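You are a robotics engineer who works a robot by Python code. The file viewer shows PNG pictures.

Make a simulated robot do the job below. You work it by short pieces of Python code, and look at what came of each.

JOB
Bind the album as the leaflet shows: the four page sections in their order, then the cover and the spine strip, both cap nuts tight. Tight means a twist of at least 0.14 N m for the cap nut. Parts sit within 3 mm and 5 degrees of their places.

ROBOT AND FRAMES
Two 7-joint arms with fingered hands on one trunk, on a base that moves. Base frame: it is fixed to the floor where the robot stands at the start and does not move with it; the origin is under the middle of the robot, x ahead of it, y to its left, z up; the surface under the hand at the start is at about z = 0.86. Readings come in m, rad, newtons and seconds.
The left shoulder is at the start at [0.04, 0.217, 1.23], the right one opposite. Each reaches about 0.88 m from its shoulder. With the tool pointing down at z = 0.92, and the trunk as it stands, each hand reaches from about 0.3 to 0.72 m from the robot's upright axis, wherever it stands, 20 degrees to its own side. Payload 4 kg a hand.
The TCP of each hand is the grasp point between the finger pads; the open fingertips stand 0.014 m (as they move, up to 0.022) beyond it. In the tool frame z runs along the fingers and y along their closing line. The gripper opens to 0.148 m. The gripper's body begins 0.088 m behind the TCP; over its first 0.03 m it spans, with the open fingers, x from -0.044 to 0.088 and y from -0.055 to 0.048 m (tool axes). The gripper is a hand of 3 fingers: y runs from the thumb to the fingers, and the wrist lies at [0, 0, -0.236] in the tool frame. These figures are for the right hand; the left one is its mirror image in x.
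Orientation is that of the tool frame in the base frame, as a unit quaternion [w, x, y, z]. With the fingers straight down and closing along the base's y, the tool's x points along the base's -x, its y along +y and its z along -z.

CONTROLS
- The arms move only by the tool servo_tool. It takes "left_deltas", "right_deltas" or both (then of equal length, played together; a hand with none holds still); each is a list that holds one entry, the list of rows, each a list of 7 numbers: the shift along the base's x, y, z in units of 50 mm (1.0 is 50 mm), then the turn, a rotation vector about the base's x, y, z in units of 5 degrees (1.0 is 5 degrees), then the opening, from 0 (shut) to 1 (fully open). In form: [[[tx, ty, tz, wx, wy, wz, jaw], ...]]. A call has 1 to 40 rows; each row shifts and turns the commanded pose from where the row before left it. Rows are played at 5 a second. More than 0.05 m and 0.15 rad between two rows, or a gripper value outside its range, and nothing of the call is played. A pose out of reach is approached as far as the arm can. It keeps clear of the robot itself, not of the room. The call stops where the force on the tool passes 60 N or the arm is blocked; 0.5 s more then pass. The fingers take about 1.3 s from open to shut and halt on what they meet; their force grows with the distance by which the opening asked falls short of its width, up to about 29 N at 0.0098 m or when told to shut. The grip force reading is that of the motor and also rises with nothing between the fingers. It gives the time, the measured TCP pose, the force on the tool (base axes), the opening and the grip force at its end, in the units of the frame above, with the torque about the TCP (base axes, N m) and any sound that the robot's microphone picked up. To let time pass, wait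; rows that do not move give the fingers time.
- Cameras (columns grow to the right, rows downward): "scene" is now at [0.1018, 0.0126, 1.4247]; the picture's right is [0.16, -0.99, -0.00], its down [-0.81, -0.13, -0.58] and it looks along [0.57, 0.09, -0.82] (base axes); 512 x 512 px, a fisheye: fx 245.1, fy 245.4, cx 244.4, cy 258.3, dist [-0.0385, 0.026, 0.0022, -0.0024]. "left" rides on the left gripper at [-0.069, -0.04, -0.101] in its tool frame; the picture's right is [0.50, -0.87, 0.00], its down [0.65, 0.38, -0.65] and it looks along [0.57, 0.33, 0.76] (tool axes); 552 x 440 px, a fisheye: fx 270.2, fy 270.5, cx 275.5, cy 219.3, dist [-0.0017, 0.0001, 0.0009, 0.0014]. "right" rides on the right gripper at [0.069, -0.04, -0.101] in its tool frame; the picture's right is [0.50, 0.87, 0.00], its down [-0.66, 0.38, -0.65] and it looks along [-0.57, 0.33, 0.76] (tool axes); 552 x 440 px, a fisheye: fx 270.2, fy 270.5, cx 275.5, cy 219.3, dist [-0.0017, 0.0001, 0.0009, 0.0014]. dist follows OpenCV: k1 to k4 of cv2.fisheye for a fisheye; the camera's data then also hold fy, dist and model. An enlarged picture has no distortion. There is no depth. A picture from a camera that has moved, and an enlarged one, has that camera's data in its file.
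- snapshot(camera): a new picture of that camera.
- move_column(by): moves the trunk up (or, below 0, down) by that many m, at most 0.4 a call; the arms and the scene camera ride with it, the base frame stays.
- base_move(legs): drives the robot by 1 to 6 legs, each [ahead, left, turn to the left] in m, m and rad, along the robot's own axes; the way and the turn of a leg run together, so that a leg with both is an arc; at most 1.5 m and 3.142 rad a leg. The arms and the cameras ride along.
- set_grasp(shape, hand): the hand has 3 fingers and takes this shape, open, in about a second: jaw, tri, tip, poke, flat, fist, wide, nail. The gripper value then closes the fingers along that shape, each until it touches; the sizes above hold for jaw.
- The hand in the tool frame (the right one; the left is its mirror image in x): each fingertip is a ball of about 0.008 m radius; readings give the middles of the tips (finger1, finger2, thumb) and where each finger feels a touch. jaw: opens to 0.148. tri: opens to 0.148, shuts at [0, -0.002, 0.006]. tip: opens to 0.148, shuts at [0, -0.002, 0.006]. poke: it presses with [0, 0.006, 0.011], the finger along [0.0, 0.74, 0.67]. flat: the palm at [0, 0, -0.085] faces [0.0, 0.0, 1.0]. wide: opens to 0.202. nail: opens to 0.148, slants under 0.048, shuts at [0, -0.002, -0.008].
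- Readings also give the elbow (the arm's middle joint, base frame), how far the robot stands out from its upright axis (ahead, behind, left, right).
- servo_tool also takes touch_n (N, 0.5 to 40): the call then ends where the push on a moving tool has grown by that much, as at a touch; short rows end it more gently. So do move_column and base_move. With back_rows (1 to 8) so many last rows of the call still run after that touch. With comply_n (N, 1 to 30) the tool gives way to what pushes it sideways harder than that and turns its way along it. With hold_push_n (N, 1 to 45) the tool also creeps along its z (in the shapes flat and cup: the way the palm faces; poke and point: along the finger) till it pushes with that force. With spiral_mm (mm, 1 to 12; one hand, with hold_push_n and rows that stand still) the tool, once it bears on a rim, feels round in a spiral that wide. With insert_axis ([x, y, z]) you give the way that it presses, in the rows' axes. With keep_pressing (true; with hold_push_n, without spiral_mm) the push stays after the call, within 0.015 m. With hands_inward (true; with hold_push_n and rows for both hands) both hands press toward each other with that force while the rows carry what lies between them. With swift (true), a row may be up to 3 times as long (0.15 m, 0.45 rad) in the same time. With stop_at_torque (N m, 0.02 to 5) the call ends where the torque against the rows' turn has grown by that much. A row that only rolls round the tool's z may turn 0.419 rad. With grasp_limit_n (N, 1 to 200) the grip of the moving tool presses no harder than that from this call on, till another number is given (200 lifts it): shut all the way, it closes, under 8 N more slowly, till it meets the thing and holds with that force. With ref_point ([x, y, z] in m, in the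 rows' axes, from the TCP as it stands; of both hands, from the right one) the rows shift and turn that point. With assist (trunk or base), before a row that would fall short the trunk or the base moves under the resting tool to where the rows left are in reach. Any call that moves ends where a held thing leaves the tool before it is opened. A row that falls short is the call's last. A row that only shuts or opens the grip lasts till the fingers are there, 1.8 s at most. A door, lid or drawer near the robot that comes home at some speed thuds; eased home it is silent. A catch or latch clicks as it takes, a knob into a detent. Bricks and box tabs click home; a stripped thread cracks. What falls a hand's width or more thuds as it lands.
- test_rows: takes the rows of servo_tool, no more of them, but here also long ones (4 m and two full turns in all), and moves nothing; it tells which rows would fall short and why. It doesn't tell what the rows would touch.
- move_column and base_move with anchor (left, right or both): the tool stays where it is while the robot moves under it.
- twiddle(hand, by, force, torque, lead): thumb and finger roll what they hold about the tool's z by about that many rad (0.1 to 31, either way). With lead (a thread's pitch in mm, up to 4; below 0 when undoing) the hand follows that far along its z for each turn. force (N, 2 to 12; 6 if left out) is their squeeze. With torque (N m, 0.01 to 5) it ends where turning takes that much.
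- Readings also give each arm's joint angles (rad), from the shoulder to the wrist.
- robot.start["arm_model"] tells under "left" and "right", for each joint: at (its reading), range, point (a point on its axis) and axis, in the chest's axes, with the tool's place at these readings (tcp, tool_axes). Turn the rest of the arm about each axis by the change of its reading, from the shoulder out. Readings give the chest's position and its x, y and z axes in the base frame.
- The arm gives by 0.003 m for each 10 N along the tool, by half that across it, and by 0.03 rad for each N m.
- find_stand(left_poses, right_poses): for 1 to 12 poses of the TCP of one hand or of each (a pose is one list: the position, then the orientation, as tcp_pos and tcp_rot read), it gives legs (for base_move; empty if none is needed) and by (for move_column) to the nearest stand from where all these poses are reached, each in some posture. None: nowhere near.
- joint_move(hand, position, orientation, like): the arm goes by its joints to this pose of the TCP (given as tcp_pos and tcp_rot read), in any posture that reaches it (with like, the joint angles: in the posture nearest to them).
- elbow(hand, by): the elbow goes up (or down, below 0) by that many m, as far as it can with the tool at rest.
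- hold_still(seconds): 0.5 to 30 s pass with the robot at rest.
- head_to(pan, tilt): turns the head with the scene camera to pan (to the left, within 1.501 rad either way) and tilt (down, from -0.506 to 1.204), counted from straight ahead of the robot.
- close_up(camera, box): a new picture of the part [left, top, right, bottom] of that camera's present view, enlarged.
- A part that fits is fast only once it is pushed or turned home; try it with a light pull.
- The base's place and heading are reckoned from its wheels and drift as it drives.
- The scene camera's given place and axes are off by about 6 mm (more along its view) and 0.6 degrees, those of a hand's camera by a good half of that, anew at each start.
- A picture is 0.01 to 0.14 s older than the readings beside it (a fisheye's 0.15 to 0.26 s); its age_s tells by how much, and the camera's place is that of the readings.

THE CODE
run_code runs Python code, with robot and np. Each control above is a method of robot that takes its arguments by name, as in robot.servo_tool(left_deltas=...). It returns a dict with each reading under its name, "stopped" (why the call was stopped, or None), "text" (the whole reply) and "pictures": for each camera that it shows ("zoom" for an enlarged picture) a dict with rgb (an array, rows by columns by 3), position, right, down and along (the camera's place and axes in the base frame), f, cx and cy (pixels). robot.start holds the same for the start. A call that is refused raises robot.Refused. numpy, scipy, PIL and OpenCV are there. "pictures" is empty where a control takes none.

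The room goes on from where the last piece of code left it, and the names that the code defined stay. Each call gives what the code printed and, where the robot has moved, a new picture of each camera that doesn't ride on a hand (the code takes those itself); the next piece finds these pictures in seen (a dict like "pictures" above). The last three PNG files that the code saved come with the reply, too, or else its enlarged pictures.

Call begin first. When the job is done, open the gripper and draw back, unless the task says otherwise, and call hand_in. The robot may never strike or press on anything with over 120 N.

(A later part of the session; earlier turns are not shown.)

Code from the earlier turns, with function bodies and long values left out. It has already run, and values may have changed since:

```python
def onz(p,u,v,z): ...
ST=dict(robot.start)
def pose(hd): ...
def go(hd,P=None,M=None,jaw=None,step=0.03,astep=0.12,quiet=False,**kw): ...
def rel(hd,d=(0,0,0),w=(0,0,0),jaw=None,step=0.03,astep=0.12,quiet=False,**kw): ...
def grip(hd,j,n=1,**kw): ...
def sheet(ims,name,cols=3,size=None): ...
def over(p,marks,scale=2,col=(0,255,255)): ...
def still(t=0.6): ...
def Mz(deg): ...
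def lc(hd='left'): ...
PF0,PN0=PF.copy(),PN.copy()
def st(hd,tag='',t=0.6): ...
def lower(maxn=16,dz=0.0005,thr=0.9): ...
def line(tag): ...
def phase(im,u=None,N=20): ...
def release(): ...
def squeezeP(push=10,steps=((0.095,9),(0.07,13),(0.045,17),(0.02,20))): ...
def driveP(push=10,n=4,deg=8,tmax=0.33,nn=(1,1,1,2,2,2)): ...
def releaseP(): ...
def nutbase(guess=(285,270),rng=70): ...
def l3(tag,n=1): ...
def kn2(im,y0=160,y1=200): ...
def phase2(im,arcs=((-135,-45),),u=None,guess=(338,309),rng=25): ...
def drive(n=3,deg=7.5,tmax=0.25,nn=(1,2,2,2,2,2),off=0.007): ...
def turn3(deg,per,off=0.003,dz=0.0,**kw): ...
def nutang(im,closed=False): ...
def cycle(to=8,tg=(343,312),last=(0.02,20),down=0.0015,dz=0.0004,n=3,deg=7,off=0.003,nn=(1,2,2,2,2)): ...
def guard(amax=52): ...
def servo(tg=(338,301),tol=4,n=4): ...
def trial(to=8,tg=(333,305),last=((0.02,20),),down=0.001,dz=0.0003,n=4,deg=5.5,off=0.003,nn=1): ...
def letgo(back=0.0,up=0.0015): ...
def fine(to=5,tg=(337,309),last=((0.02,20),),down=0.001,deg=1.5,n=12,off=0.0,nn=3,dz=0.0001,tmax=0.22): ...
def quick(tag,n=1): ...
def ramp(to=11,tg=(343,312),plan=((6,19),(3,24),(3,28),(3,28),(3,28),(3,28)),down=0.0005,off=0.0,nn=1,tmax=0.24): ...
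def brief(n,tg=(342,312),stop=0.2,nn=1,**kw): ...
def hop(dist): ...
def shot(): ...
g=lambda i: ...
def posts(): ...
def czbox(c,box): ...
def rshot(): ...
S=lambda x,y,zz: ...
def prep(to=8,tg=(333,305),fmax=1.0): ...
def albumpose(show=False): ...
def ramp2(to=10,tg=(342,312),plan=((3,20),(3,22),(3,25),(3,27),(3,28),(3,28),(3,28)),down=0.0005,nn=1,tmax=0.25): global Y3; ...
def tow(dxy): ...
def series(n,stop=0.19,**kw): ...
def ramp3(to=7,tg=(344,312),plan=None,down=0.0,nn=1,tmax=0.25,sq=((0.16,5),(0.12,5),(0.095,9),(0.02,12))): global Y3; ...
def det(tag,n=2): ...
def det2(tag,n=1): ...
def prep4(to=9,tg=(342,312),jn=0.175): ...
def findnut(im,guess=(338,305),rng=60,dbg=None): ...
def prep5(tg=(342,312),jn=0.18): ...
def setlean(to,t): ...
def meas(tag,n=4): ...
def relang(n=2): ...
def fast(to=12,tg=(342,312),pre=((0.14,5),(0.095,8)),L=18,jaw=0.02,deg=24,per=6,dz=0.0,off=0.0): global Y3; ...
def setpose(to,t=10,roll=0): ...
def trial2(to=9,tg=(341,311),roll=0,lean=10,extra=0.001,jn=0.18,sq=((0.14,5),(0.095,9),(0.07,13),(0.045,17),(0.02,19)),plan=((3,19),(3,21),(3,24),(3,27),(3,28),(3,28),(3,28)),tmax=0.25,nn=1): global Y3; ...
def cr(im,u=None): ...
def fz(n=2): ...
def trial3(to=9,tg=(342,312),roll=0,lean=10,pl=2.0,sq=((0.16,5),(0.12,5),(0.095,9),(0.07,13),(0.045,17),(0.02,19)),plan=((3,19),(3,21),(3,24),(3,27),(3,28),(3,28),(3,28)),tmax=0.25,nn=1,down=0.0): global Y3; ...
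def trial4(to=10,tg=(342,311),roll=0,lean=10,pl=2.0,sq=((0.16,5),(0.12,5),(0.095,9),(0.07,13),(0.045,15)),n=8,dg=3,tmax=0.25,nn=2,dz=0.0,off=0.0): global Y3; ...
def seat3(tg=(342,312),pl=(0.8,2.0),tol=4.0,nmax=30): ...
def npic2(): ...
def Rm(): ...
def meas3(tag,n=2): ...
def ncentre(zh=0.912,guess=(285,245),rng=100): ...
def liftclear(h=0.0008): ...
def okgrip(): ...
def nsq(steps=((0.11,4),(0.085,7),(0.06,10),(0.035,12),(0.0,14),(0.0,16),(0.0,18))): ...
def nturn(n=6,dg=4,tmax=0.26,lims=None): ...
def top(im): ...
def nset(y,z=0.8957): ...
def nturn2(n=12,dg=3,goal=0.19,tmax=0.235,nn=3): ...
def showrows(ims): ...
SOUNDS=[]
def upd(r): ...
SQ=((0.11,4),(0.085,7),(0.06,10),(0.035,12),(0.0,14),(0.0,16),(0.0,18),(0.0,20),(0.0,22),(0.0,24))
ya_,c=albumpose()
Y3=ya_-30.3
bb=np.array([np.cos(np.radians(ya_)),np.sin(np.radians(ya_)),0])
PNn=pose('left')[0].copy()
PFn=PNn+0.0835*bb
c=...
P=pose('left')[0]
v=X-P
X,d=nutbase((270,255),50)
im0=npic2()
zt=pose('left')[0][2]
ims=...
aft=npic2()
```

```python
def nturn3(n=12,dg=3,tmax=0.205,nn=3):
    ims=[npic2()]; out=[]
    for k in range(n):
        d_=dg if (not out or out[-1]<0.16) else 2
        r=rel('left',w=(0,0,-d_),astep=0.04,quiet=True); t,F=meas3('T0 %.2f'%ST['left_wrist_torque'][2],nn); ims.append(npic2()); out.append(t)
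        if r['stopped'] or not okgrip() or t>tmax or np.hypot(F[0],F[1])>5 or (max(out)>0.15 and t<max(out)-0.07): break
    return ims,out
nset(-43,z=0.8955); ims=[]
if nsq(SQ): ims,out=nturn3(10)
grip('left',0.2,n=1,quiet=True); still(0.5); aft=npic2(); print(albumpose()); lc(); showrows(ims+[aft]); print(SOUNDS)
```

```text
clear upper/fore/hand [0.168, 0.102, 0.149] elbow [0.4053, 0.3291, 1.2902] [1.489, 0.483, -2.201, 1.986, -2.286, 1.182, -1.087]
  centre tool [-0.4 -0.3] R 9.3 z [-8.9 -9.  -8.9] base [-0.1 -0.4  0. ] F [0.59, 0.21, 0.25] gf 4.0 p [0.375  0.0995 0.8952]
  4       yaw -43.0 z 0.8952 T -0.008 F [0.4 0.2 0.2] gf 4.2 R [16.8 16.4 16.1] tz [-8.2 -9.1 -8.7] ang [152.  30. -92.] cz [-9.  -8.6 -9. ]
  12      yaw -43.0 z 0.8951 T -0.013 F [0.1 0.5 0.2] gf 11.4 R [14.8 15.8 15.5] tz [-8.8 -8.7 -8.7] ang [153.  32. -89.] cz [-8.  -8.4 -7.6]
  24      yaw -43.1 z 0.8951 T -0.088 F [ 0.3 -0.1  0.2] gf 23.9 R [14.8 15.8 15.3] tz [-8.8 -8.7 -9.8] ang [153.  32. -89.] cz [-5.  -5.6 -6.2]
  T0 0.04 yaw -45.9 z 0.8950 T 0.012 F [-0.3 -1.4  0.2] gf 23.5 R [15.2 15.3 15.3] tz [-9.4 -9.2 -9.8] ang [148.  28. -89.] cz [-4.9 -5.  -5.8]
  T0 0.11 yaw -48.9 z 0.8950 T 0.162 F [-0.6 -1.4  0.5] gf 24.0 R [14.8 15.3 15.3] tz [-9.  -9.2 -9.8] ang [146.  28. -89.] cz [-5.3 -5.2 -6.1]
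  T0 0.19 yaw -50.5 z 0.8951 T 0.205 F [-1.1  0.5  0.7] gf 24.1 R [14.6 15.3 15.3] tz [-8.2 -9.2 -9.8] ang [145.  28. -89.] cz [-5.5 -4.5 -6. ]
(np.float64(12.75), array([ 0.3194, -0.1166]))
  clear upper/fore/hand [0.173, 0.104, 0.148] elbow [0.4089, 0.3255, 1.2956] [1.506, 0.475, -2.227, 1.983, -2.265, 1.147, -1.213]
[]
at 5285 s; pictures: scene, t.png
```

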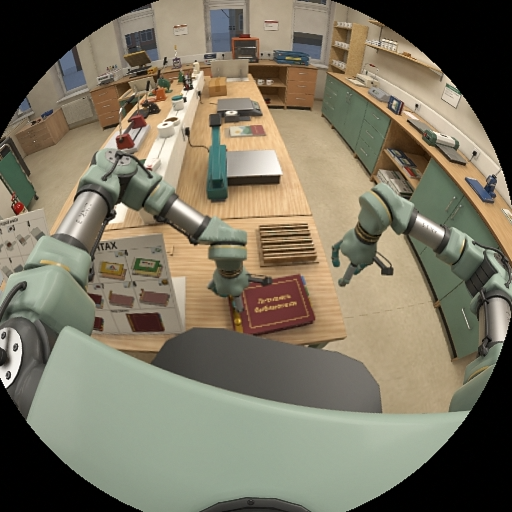

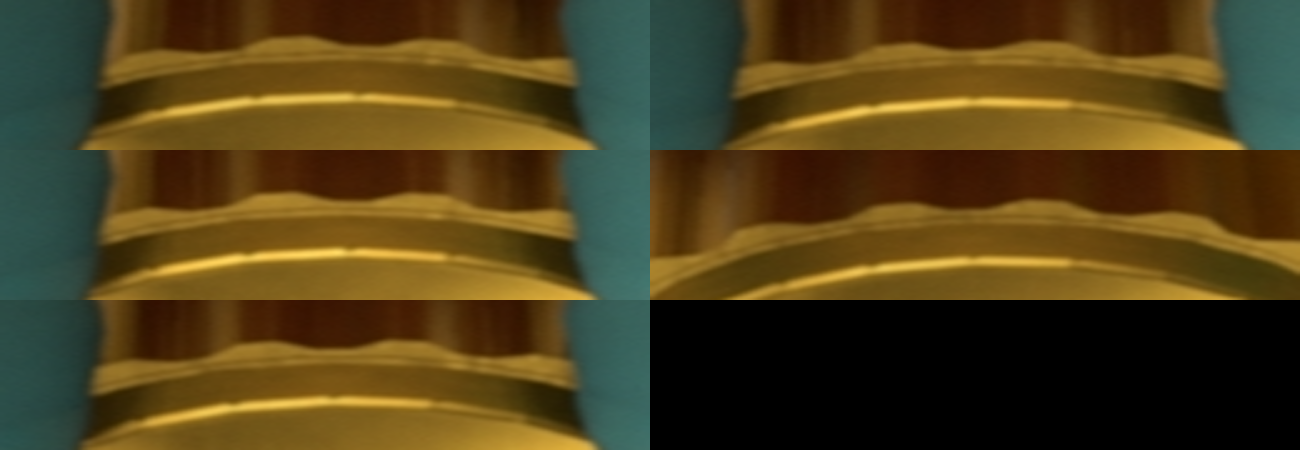

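```python
def goto_nut(sign,y):
    global Y3
    ya_,c=albumpose(); Y3=ya_-30.3; bb=np.array([np.cos(np.radians(ya_)),np.sin(np.radians(ya_)),0])
    Pn=pose('left')[0]+sign*0.080*bb
    rel('left',(0,0,0.028),step=0.007,quiet=True,jaw=0.22)
    go('left',np.r_[Pn[:2],0.924],Mz(Y3+y),step=0.01,astep=0.08,touch_n=3,quiet=True); c=lc()
    if c[1]<0.11: upd(robot.elbow(hand='left',by=0.03)); c=lc()
    rel('left',(0,0,0.912-pose('left')[0][2]),step=0.005,touch_n=2,quiet=True); still(0.5)
    X,d=nutbase((275,250),70); P=pose('left')[0]; v=X-P; v[2]=0; assert np.linalg.norm(v)<0.008
    rel('left',v*0.6,quiet=True); still(0.5)
    rel('left',(0,0,0.902-pose('left')[0][2]),step=0.003,touch_n=2,quiet=True,jaw=0.2); still(0.5)
    rel('left',(0,0,0.8962-pose('left')[0][2]),step=0.0015,touch_n=2,quiet=True); st('left'); return d
d=goto_nut(-1,-31.5)
nset(-31.5,z=0.8957); ims=[]
if nsq(SQ[:-1]): ims,out=nturn3(14)
grip('left',0.2,n=1,quiet=True); still(0.5); aft=npic2(); print(albumpose()); lc(); showrows(ims+[aft]); print(SOUNDS)
```

```text
clear upper/fore/hand [0.159, 0.129, 0.157] elbow [0.4104, 0.3039, 1.2813] [1.459, 0.424, -2.142, 2.236, -2.463, 1.389, -0.667]
nut px [289. 267.] base [0.2945 0.0837 0.906 ] rel tcp tool [3.9 0.2 6.9]
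 p [0.2968 0.0834 0.8973] yaw -49.3 F [0.09, 0.47, -0.11] Tz -0.04 w 0.0302 gf 0.2 touch None j7 -0.665 
  clear upper/fore/hand [0.139, 0.11, 0.153] elbow [0.4054, 0.3057, 1.2619] [1.401, 0.421, -2.168, 2.187, -2.513, 1.363, -0.665]
  centre tool [-1.8 -0.6] R 9.5 z [-6.5 -7.1 -7.2] base [ 0.7 -1.7  0. ] F [-0.14, -1.32, 0.62] gf 2.8 p [0.2967 0.083  0.8976]
  centre tool [ 0.3 -0.2] R 9.3 z [-7.3 -6.7 -6.8] base [-0.3  0.1  0. ] F [-0.28, 0.04, 0.32] gf 3.6 p [0.2973 0.0823 0.898 ]
  centre tool [ 0.1 -0.1] R 9.4 z [-8.  -7.7 -8.1] base [-0.1  0.   0. ] F [0.04, -0.6, -0.13] gf 3.5 p [0.2972 0.0822 0.8978]
  4       yaw -31.7 z 0.8956 T -0.008 F [0.2 0.2 0.2] gf 3.9 R [16.3 15.8 15.9] tz [-9.  -9.3 -8.8] ang [151.  32. -91.] cz [-8.5 -9.  -8.6]
  12      yaw -31.7 z 0.8955 T 0.022 F [-0.2  0.4  0.4] gf 12.2 R [15.2 14.  15.3] tz [-8.6 -9.2 -8.1] ang [148.  30. -90.] cz [-7.8 -8.  -7.9]
  22      yaw -31.7 z 0.8956 T 0.037 F [-0.6 -0.   0.1] gf 21.8 R [15.2 14.  15.3] tz [-8.6 -9.2 -8.1] ang [148.  30. -90.] cz [-4.9 -4.9 -5.8]
  T0 0.14 yaw -34.1 z 0.8956 T 0.099 F [0.1 1.2 0.9] gf 22.3 R [15.2 15.1 15.3] tz [-8.6 -9.1 -8.1] ang [148.  27. -90.] cz [-5. -5. -6.]
  T0 0.13 yaw -37.1 z 0.8957 T 0.169 F [-0.8  1.7  0.3] gf 22.4 R [15.  15.1 15.3] tz [-9.6 -9.1 -8.1] ang [144.  27. -90.] cz [-5.3 -5.4 -6.3]
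  T0 0.20 yaw -39.0 z 0.8944 T 0.209 F [-0.8  1.8  0.7] gf 22.0 R [15.  15.1 15.3] tz [-9.6 -9.1 -8.1] ang [144.  27. -90.] cz [-4.1 -5.2 -6.1]
(np.float64(12.75), array([ 0.3195, -0.1168]))
  clear upper/fore/hand [0.145, 0.114, 0.156] elbow [0.4093, 0.2957, 1.2709] [1.422, 0.396, -2.197, 2.18, -2.503, 1.335, -0.763]
[]
at 5331 s; pictures: scene, t.png
```

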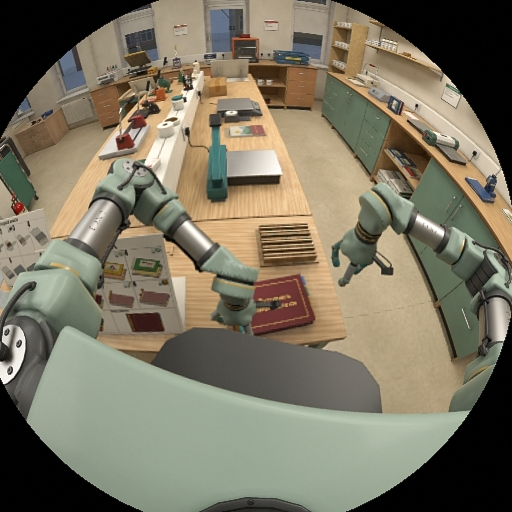

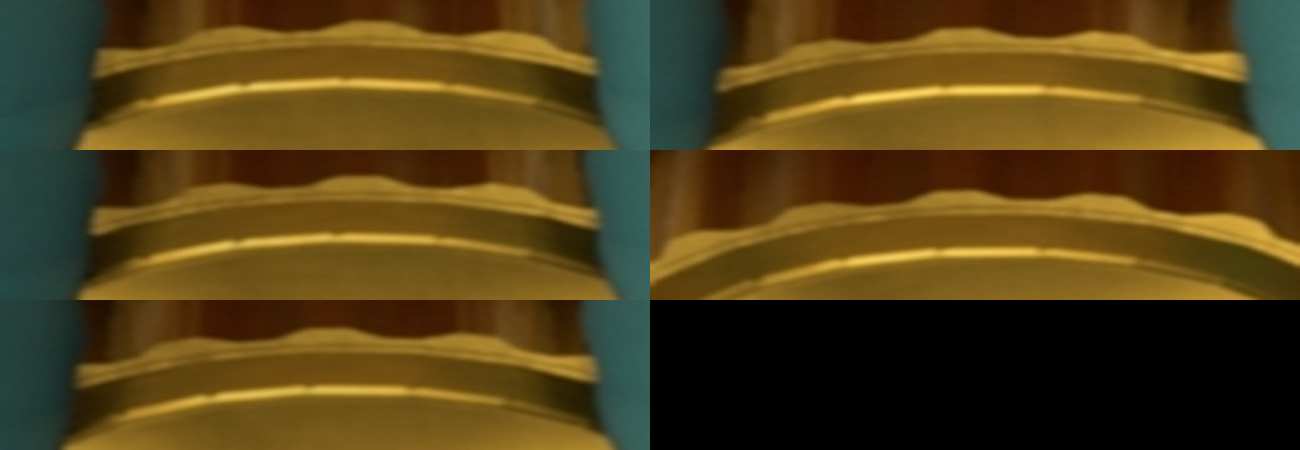

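```python
rel('left',w=(0,0,5),astep=0.1,quiet=True)
grip('left',0.15,n=1,quiet=True,grasp_limit_n=4); grip('left',0.11,n=1,quiet=True,grasp_limit_n=6); meas3('tow',2)
r=rel('left',(0.009,0.011,0),step=0.002,quiet=True,touch_n=8); meas3('towed',2); lc()
rel('left',(-0.0006,-0.0008,0),quiet=True); grip('left',0.22,n=1,quiet=True); still(0.5); print(pose('left')[0])
rel('left',(0,0,0.05),step=0.008,quiet=True); lc()
go('left',np.array([0.40,0.08,1.0]),Mz(-20),step=0.02,astep=0.1,quiet=True); lc()
go('left',np.array([0.47,0.12,1.05]),Mz(5),step=0.02,astep=0.1,quiet=True); lc()
print(albumpose()); print(SOUNDS)
s=czbox('scene',[205,235,335,365]); sheet([over(s,[PF0,PN0],scale=2)],'n.png',cols=1,size=1024)
```

```text
tow     yaw -34.6 z 0.8958 T 0.012 F [0.1 0.5 0.1] gf 4.9 R [14.8 16.  16.4] tz [-9.2 -8.6 -9.1] ang [149.  31. -88.] cz [-9.  -8.8 -8.9]
  towed   yaw -34.7 z 0.8967 T 0.012 F [-1.5 -2.6  0.7] gf 3.6 R [15.5 14.8 16.6] tz [-9.2 -8.9 -9.2] ang [151.  27. -91.] cz [-8.2 -7.8 -7.7]
  clear upper/fore/hand [0.145, 0.11, 0.145] elbow [0.4039, 0.3113, 1.2652] [1.419, 0.443, -2.187, 2.178, -2.501, 1.335, -0.731]
[0.3051 0.0922 0.8966]
  clear upper/fore/hand [0.18, 0.143, 0.147] elbow [0.4072, 0.3163, 1.3052] [1.522, 0.461, -2.14, 2.272, -2.412, 1.388, -0.74]
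  clear upper/fore/hand [0.211, 0.168, 0.17] elbow [0.409, 0.3451, 1.3327] [1.599, 0.543, -1.951, 2.03, -2.138, 1.461, -0.62]
  clear upper/fore/hand [0.235, 0.194, 0.143] elbow [0.3912, 0.3819, 1.3615] [1.674, 0.654, -1.885, 1.864, -2.025, 1.552, -0.524]
(np.float64(10.25), array([ 0.3182, -0.1086]))
[]
at 5346 s; pictures: scene, n.png
```

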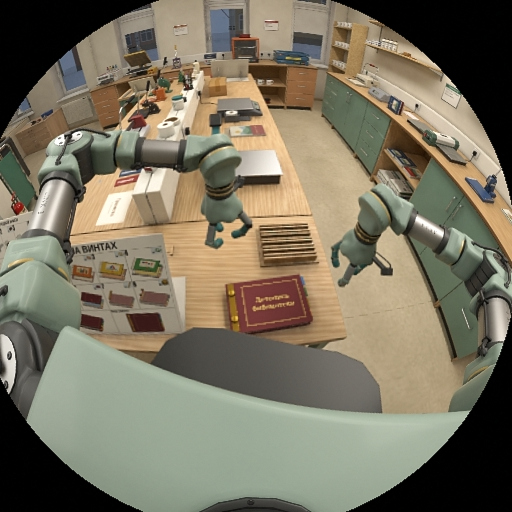

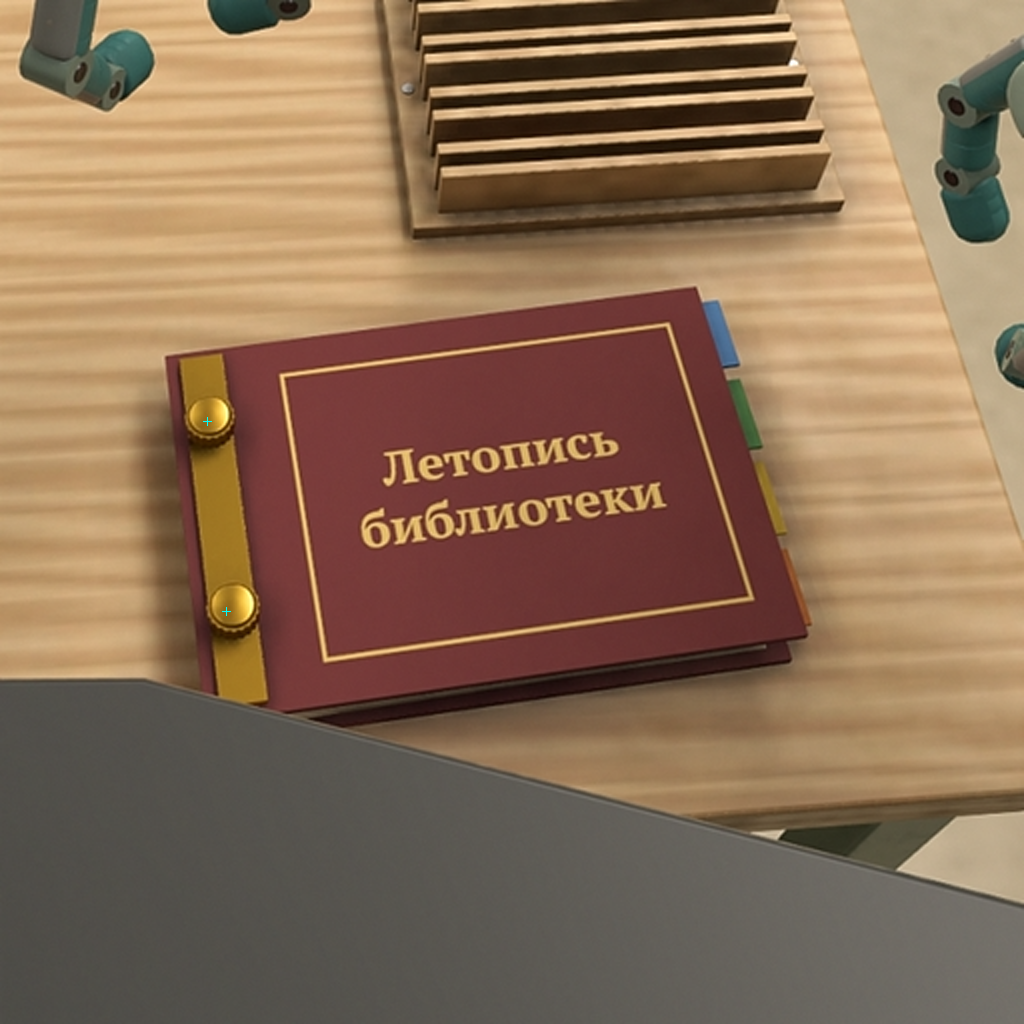

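```python
go('right',np.array([0.37,-0.24,0.99]),Mz(20),step=0.02,astep=0.1,jaw=0.8,quiet=True); still(1.0)
a=robot.snapshot(camera='right')['pictures']['right']
b=robot.snapshot(camera='left')['pictures']['left']
lf=czbox('scene',[55,225,185,355])
sheet([a,b],'n.png',cols=2,size=900); sheet([lf],'l.png',cols=1,size=1000)
```

```text
at 5348 s; pictures: scene, n.png, l.png
```

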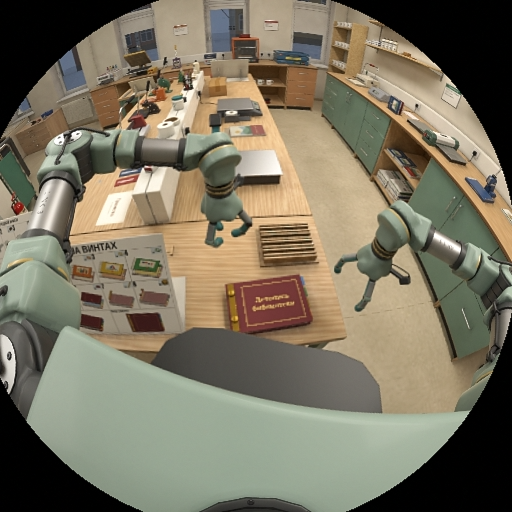

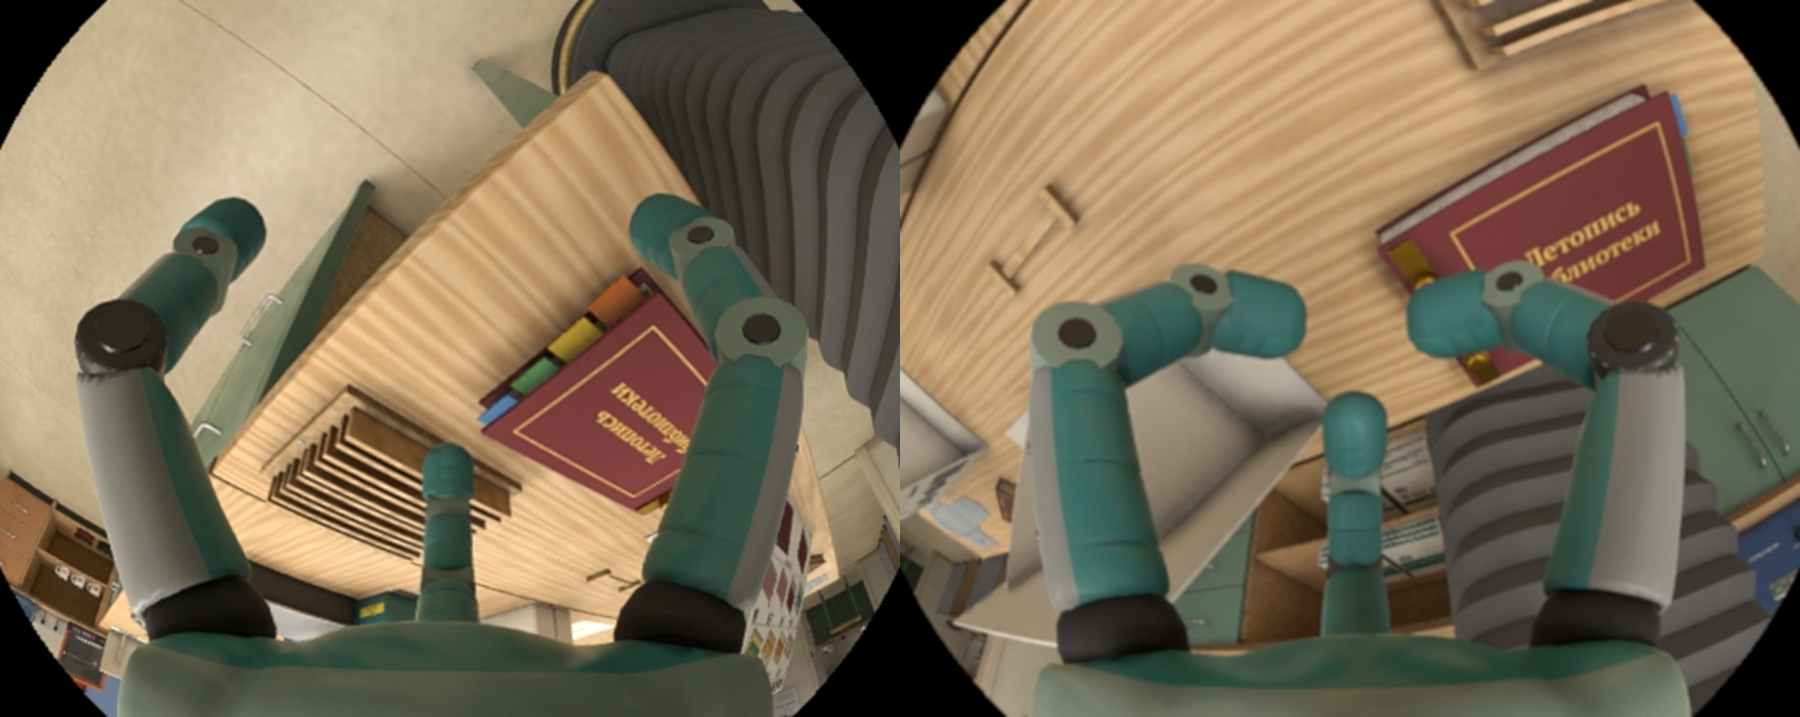

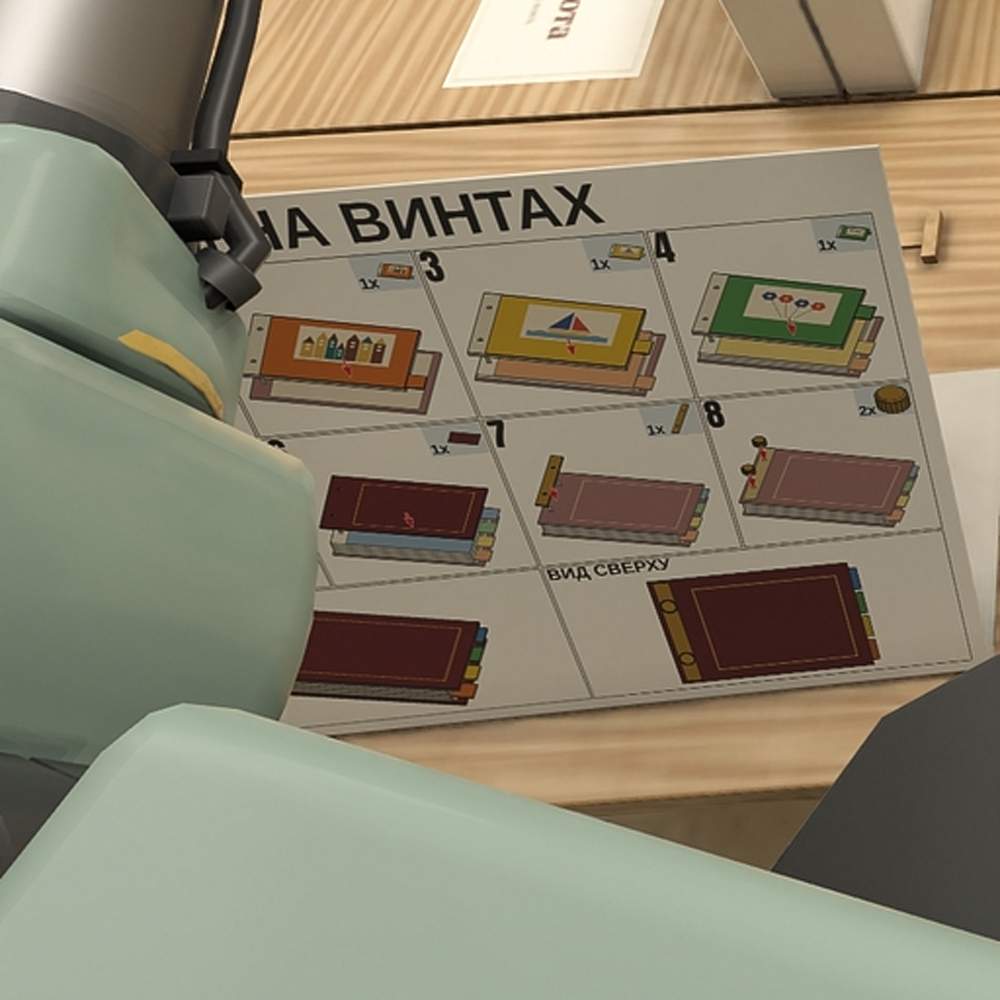

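```python
zr=czbox('right',[280,150,420,290]); zl=czbox('left',[280,35,500,255])
print(zr['rgb'].shape,zl['rgb'].shape)
sheet([zr['rgb'],zl['rgb']],'n.png',cols=2,size=900)
```

```text
(552, 552, 3) (552, 552, 3)
at 5348 s; pictures: n.png
```

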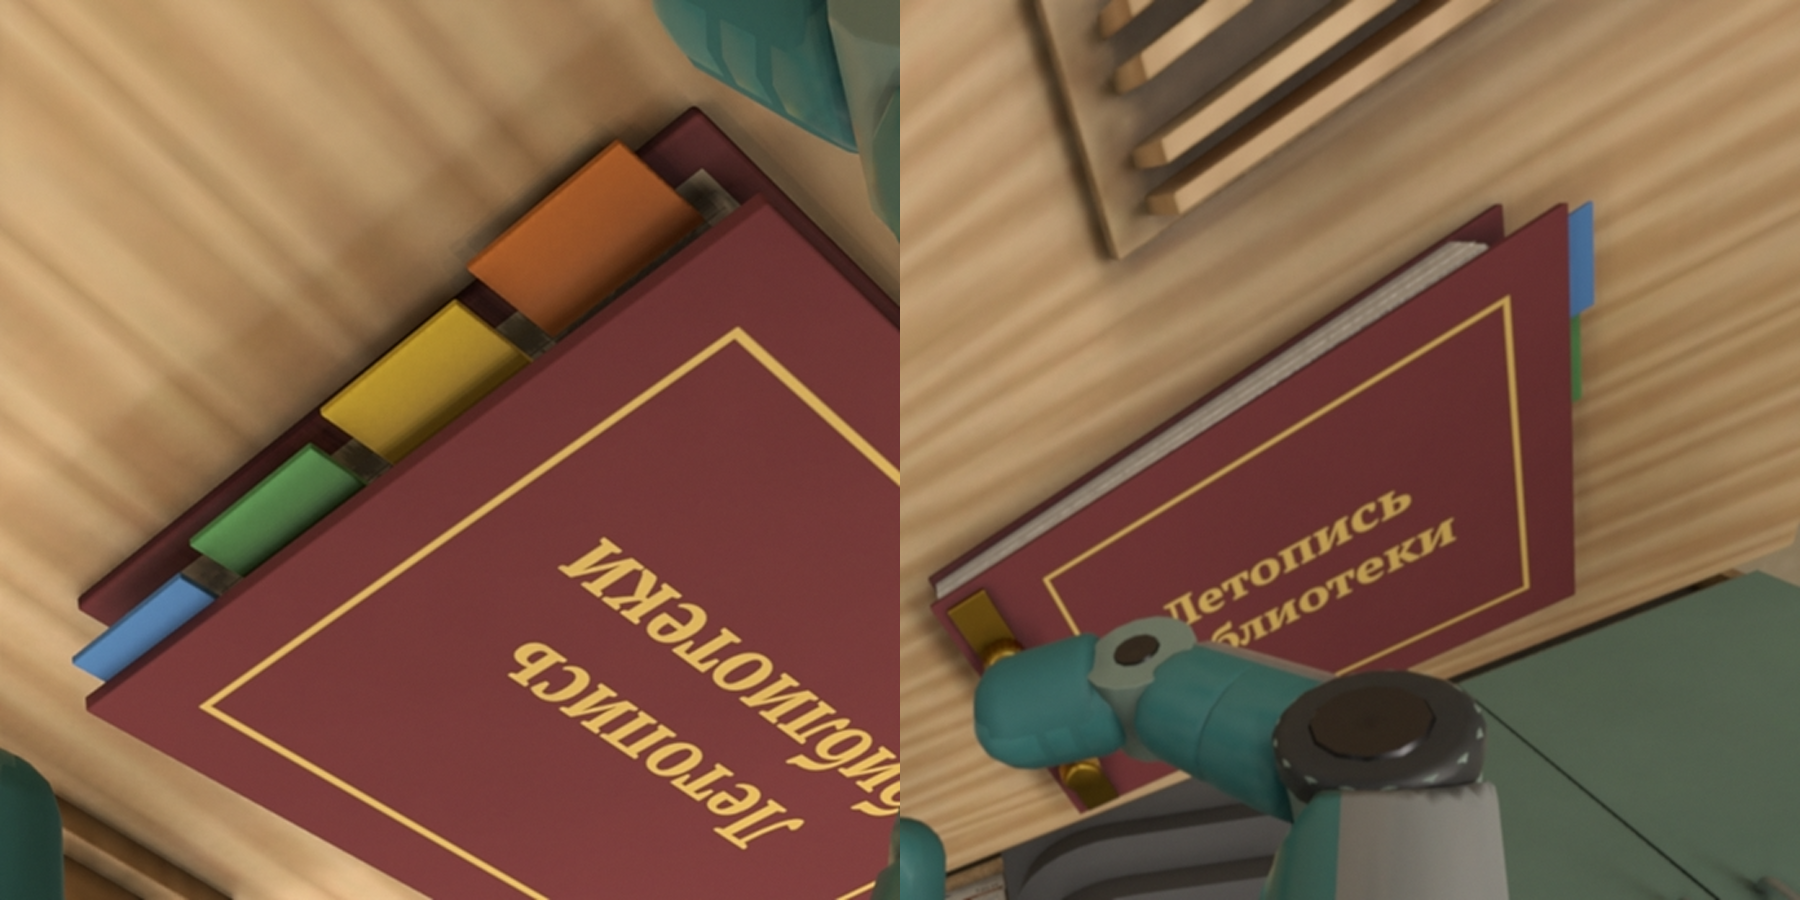

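```python
k=900/552; ya_=10.25; bb=np.array([np.cos(np.radians(ya_)),np.sin(np.radians(ya_))]); ee=np.array([-bb[1],bb[0]])
for nm,pic,cv,bk in (('near right',zr,(768,203),(695,112)),('far right',zr,(88,711),(80,608)),('far right L',zl,(666,205),(602,206)),('far left L',zl,(32,605),(30,580))):
    A_=onz(pic,cv[0]/k,cv[1]/k,0.892)[:2]; B_=onz(pic,bk[0]/k,bk[1]/k,0.8635)[:2]; d_=(A_-B_)*1e3
    print(nm,A_.round(4),B_.round(4),'offset along spine %.1f across %.1f mm'%(d_@bb,d_@ee))
grip('left',0.6,n=1,quiet=True)
go('right',np.array([0.38,-0.27,1.05]),Mz(10),step=0.02,astep=0.1,jaw=0.8,quiet=True)
s1=czbox('scene',[215,255,325,345]); upd(robot.hold_still(seconds=5)); s2=czbox('scene',[215,255,325,345])
print(albumpose(),ST['left_mean force'],ST['right_mean force'],SOUNDS); lc()
sheet([s1['rgb'],s2['rgb']],'n.png',cols=2,size=700)
```

```text
near right [ 0.3056 -0.127 ] [ 0.3063 -0.1276] offset along spine -0.6 across 0.7 mm
far right [ 0.4592 -0.0984] [ 0.4591 -0.0987] offset along spine 0.1 across 0.3 mm
far right L [ 0.4578 -0.0971] [ 0.4573 -0.0983] offset along spine 0.7 across 1.1 mm
far left L [0.4185 0.1262] [0.4169 0.1264] offset along spine 1.5 across -0.4 mm
(np.float64(10.25), array([ 0.3182, -0.1088])) [0.06, -0.04, 0.06] [0.03, -0.06, 0.06] []
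  clear upper/fore/hand [0.235, 0.195, 0.144] elbow [0.392, 0.3801, 1.3613] [1.674, 0.653, -1.885, 1.862, -2.026, 1.553, -0.524]
at 5356 s; pictures: scene, n.png
```

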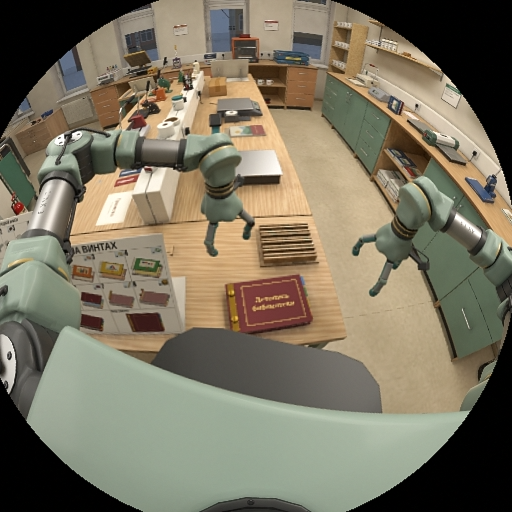

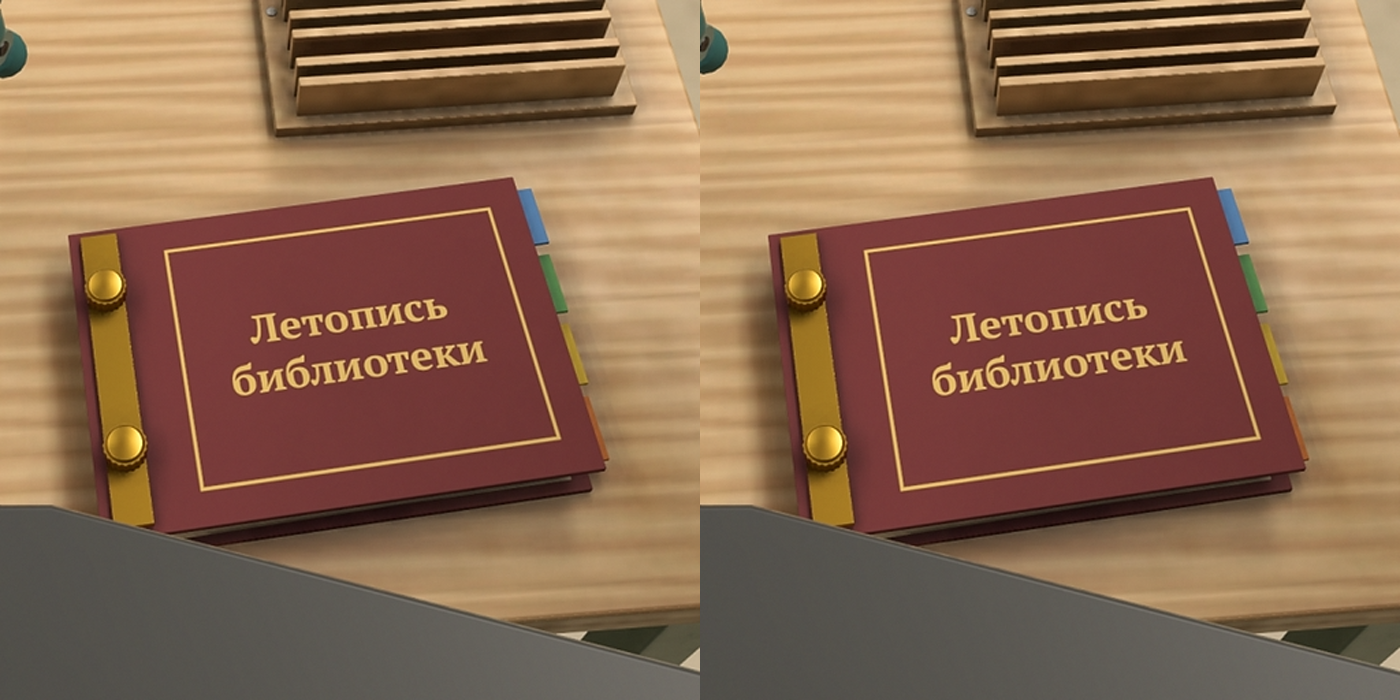

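Request:
hand_in()

```text
Handed in.
```

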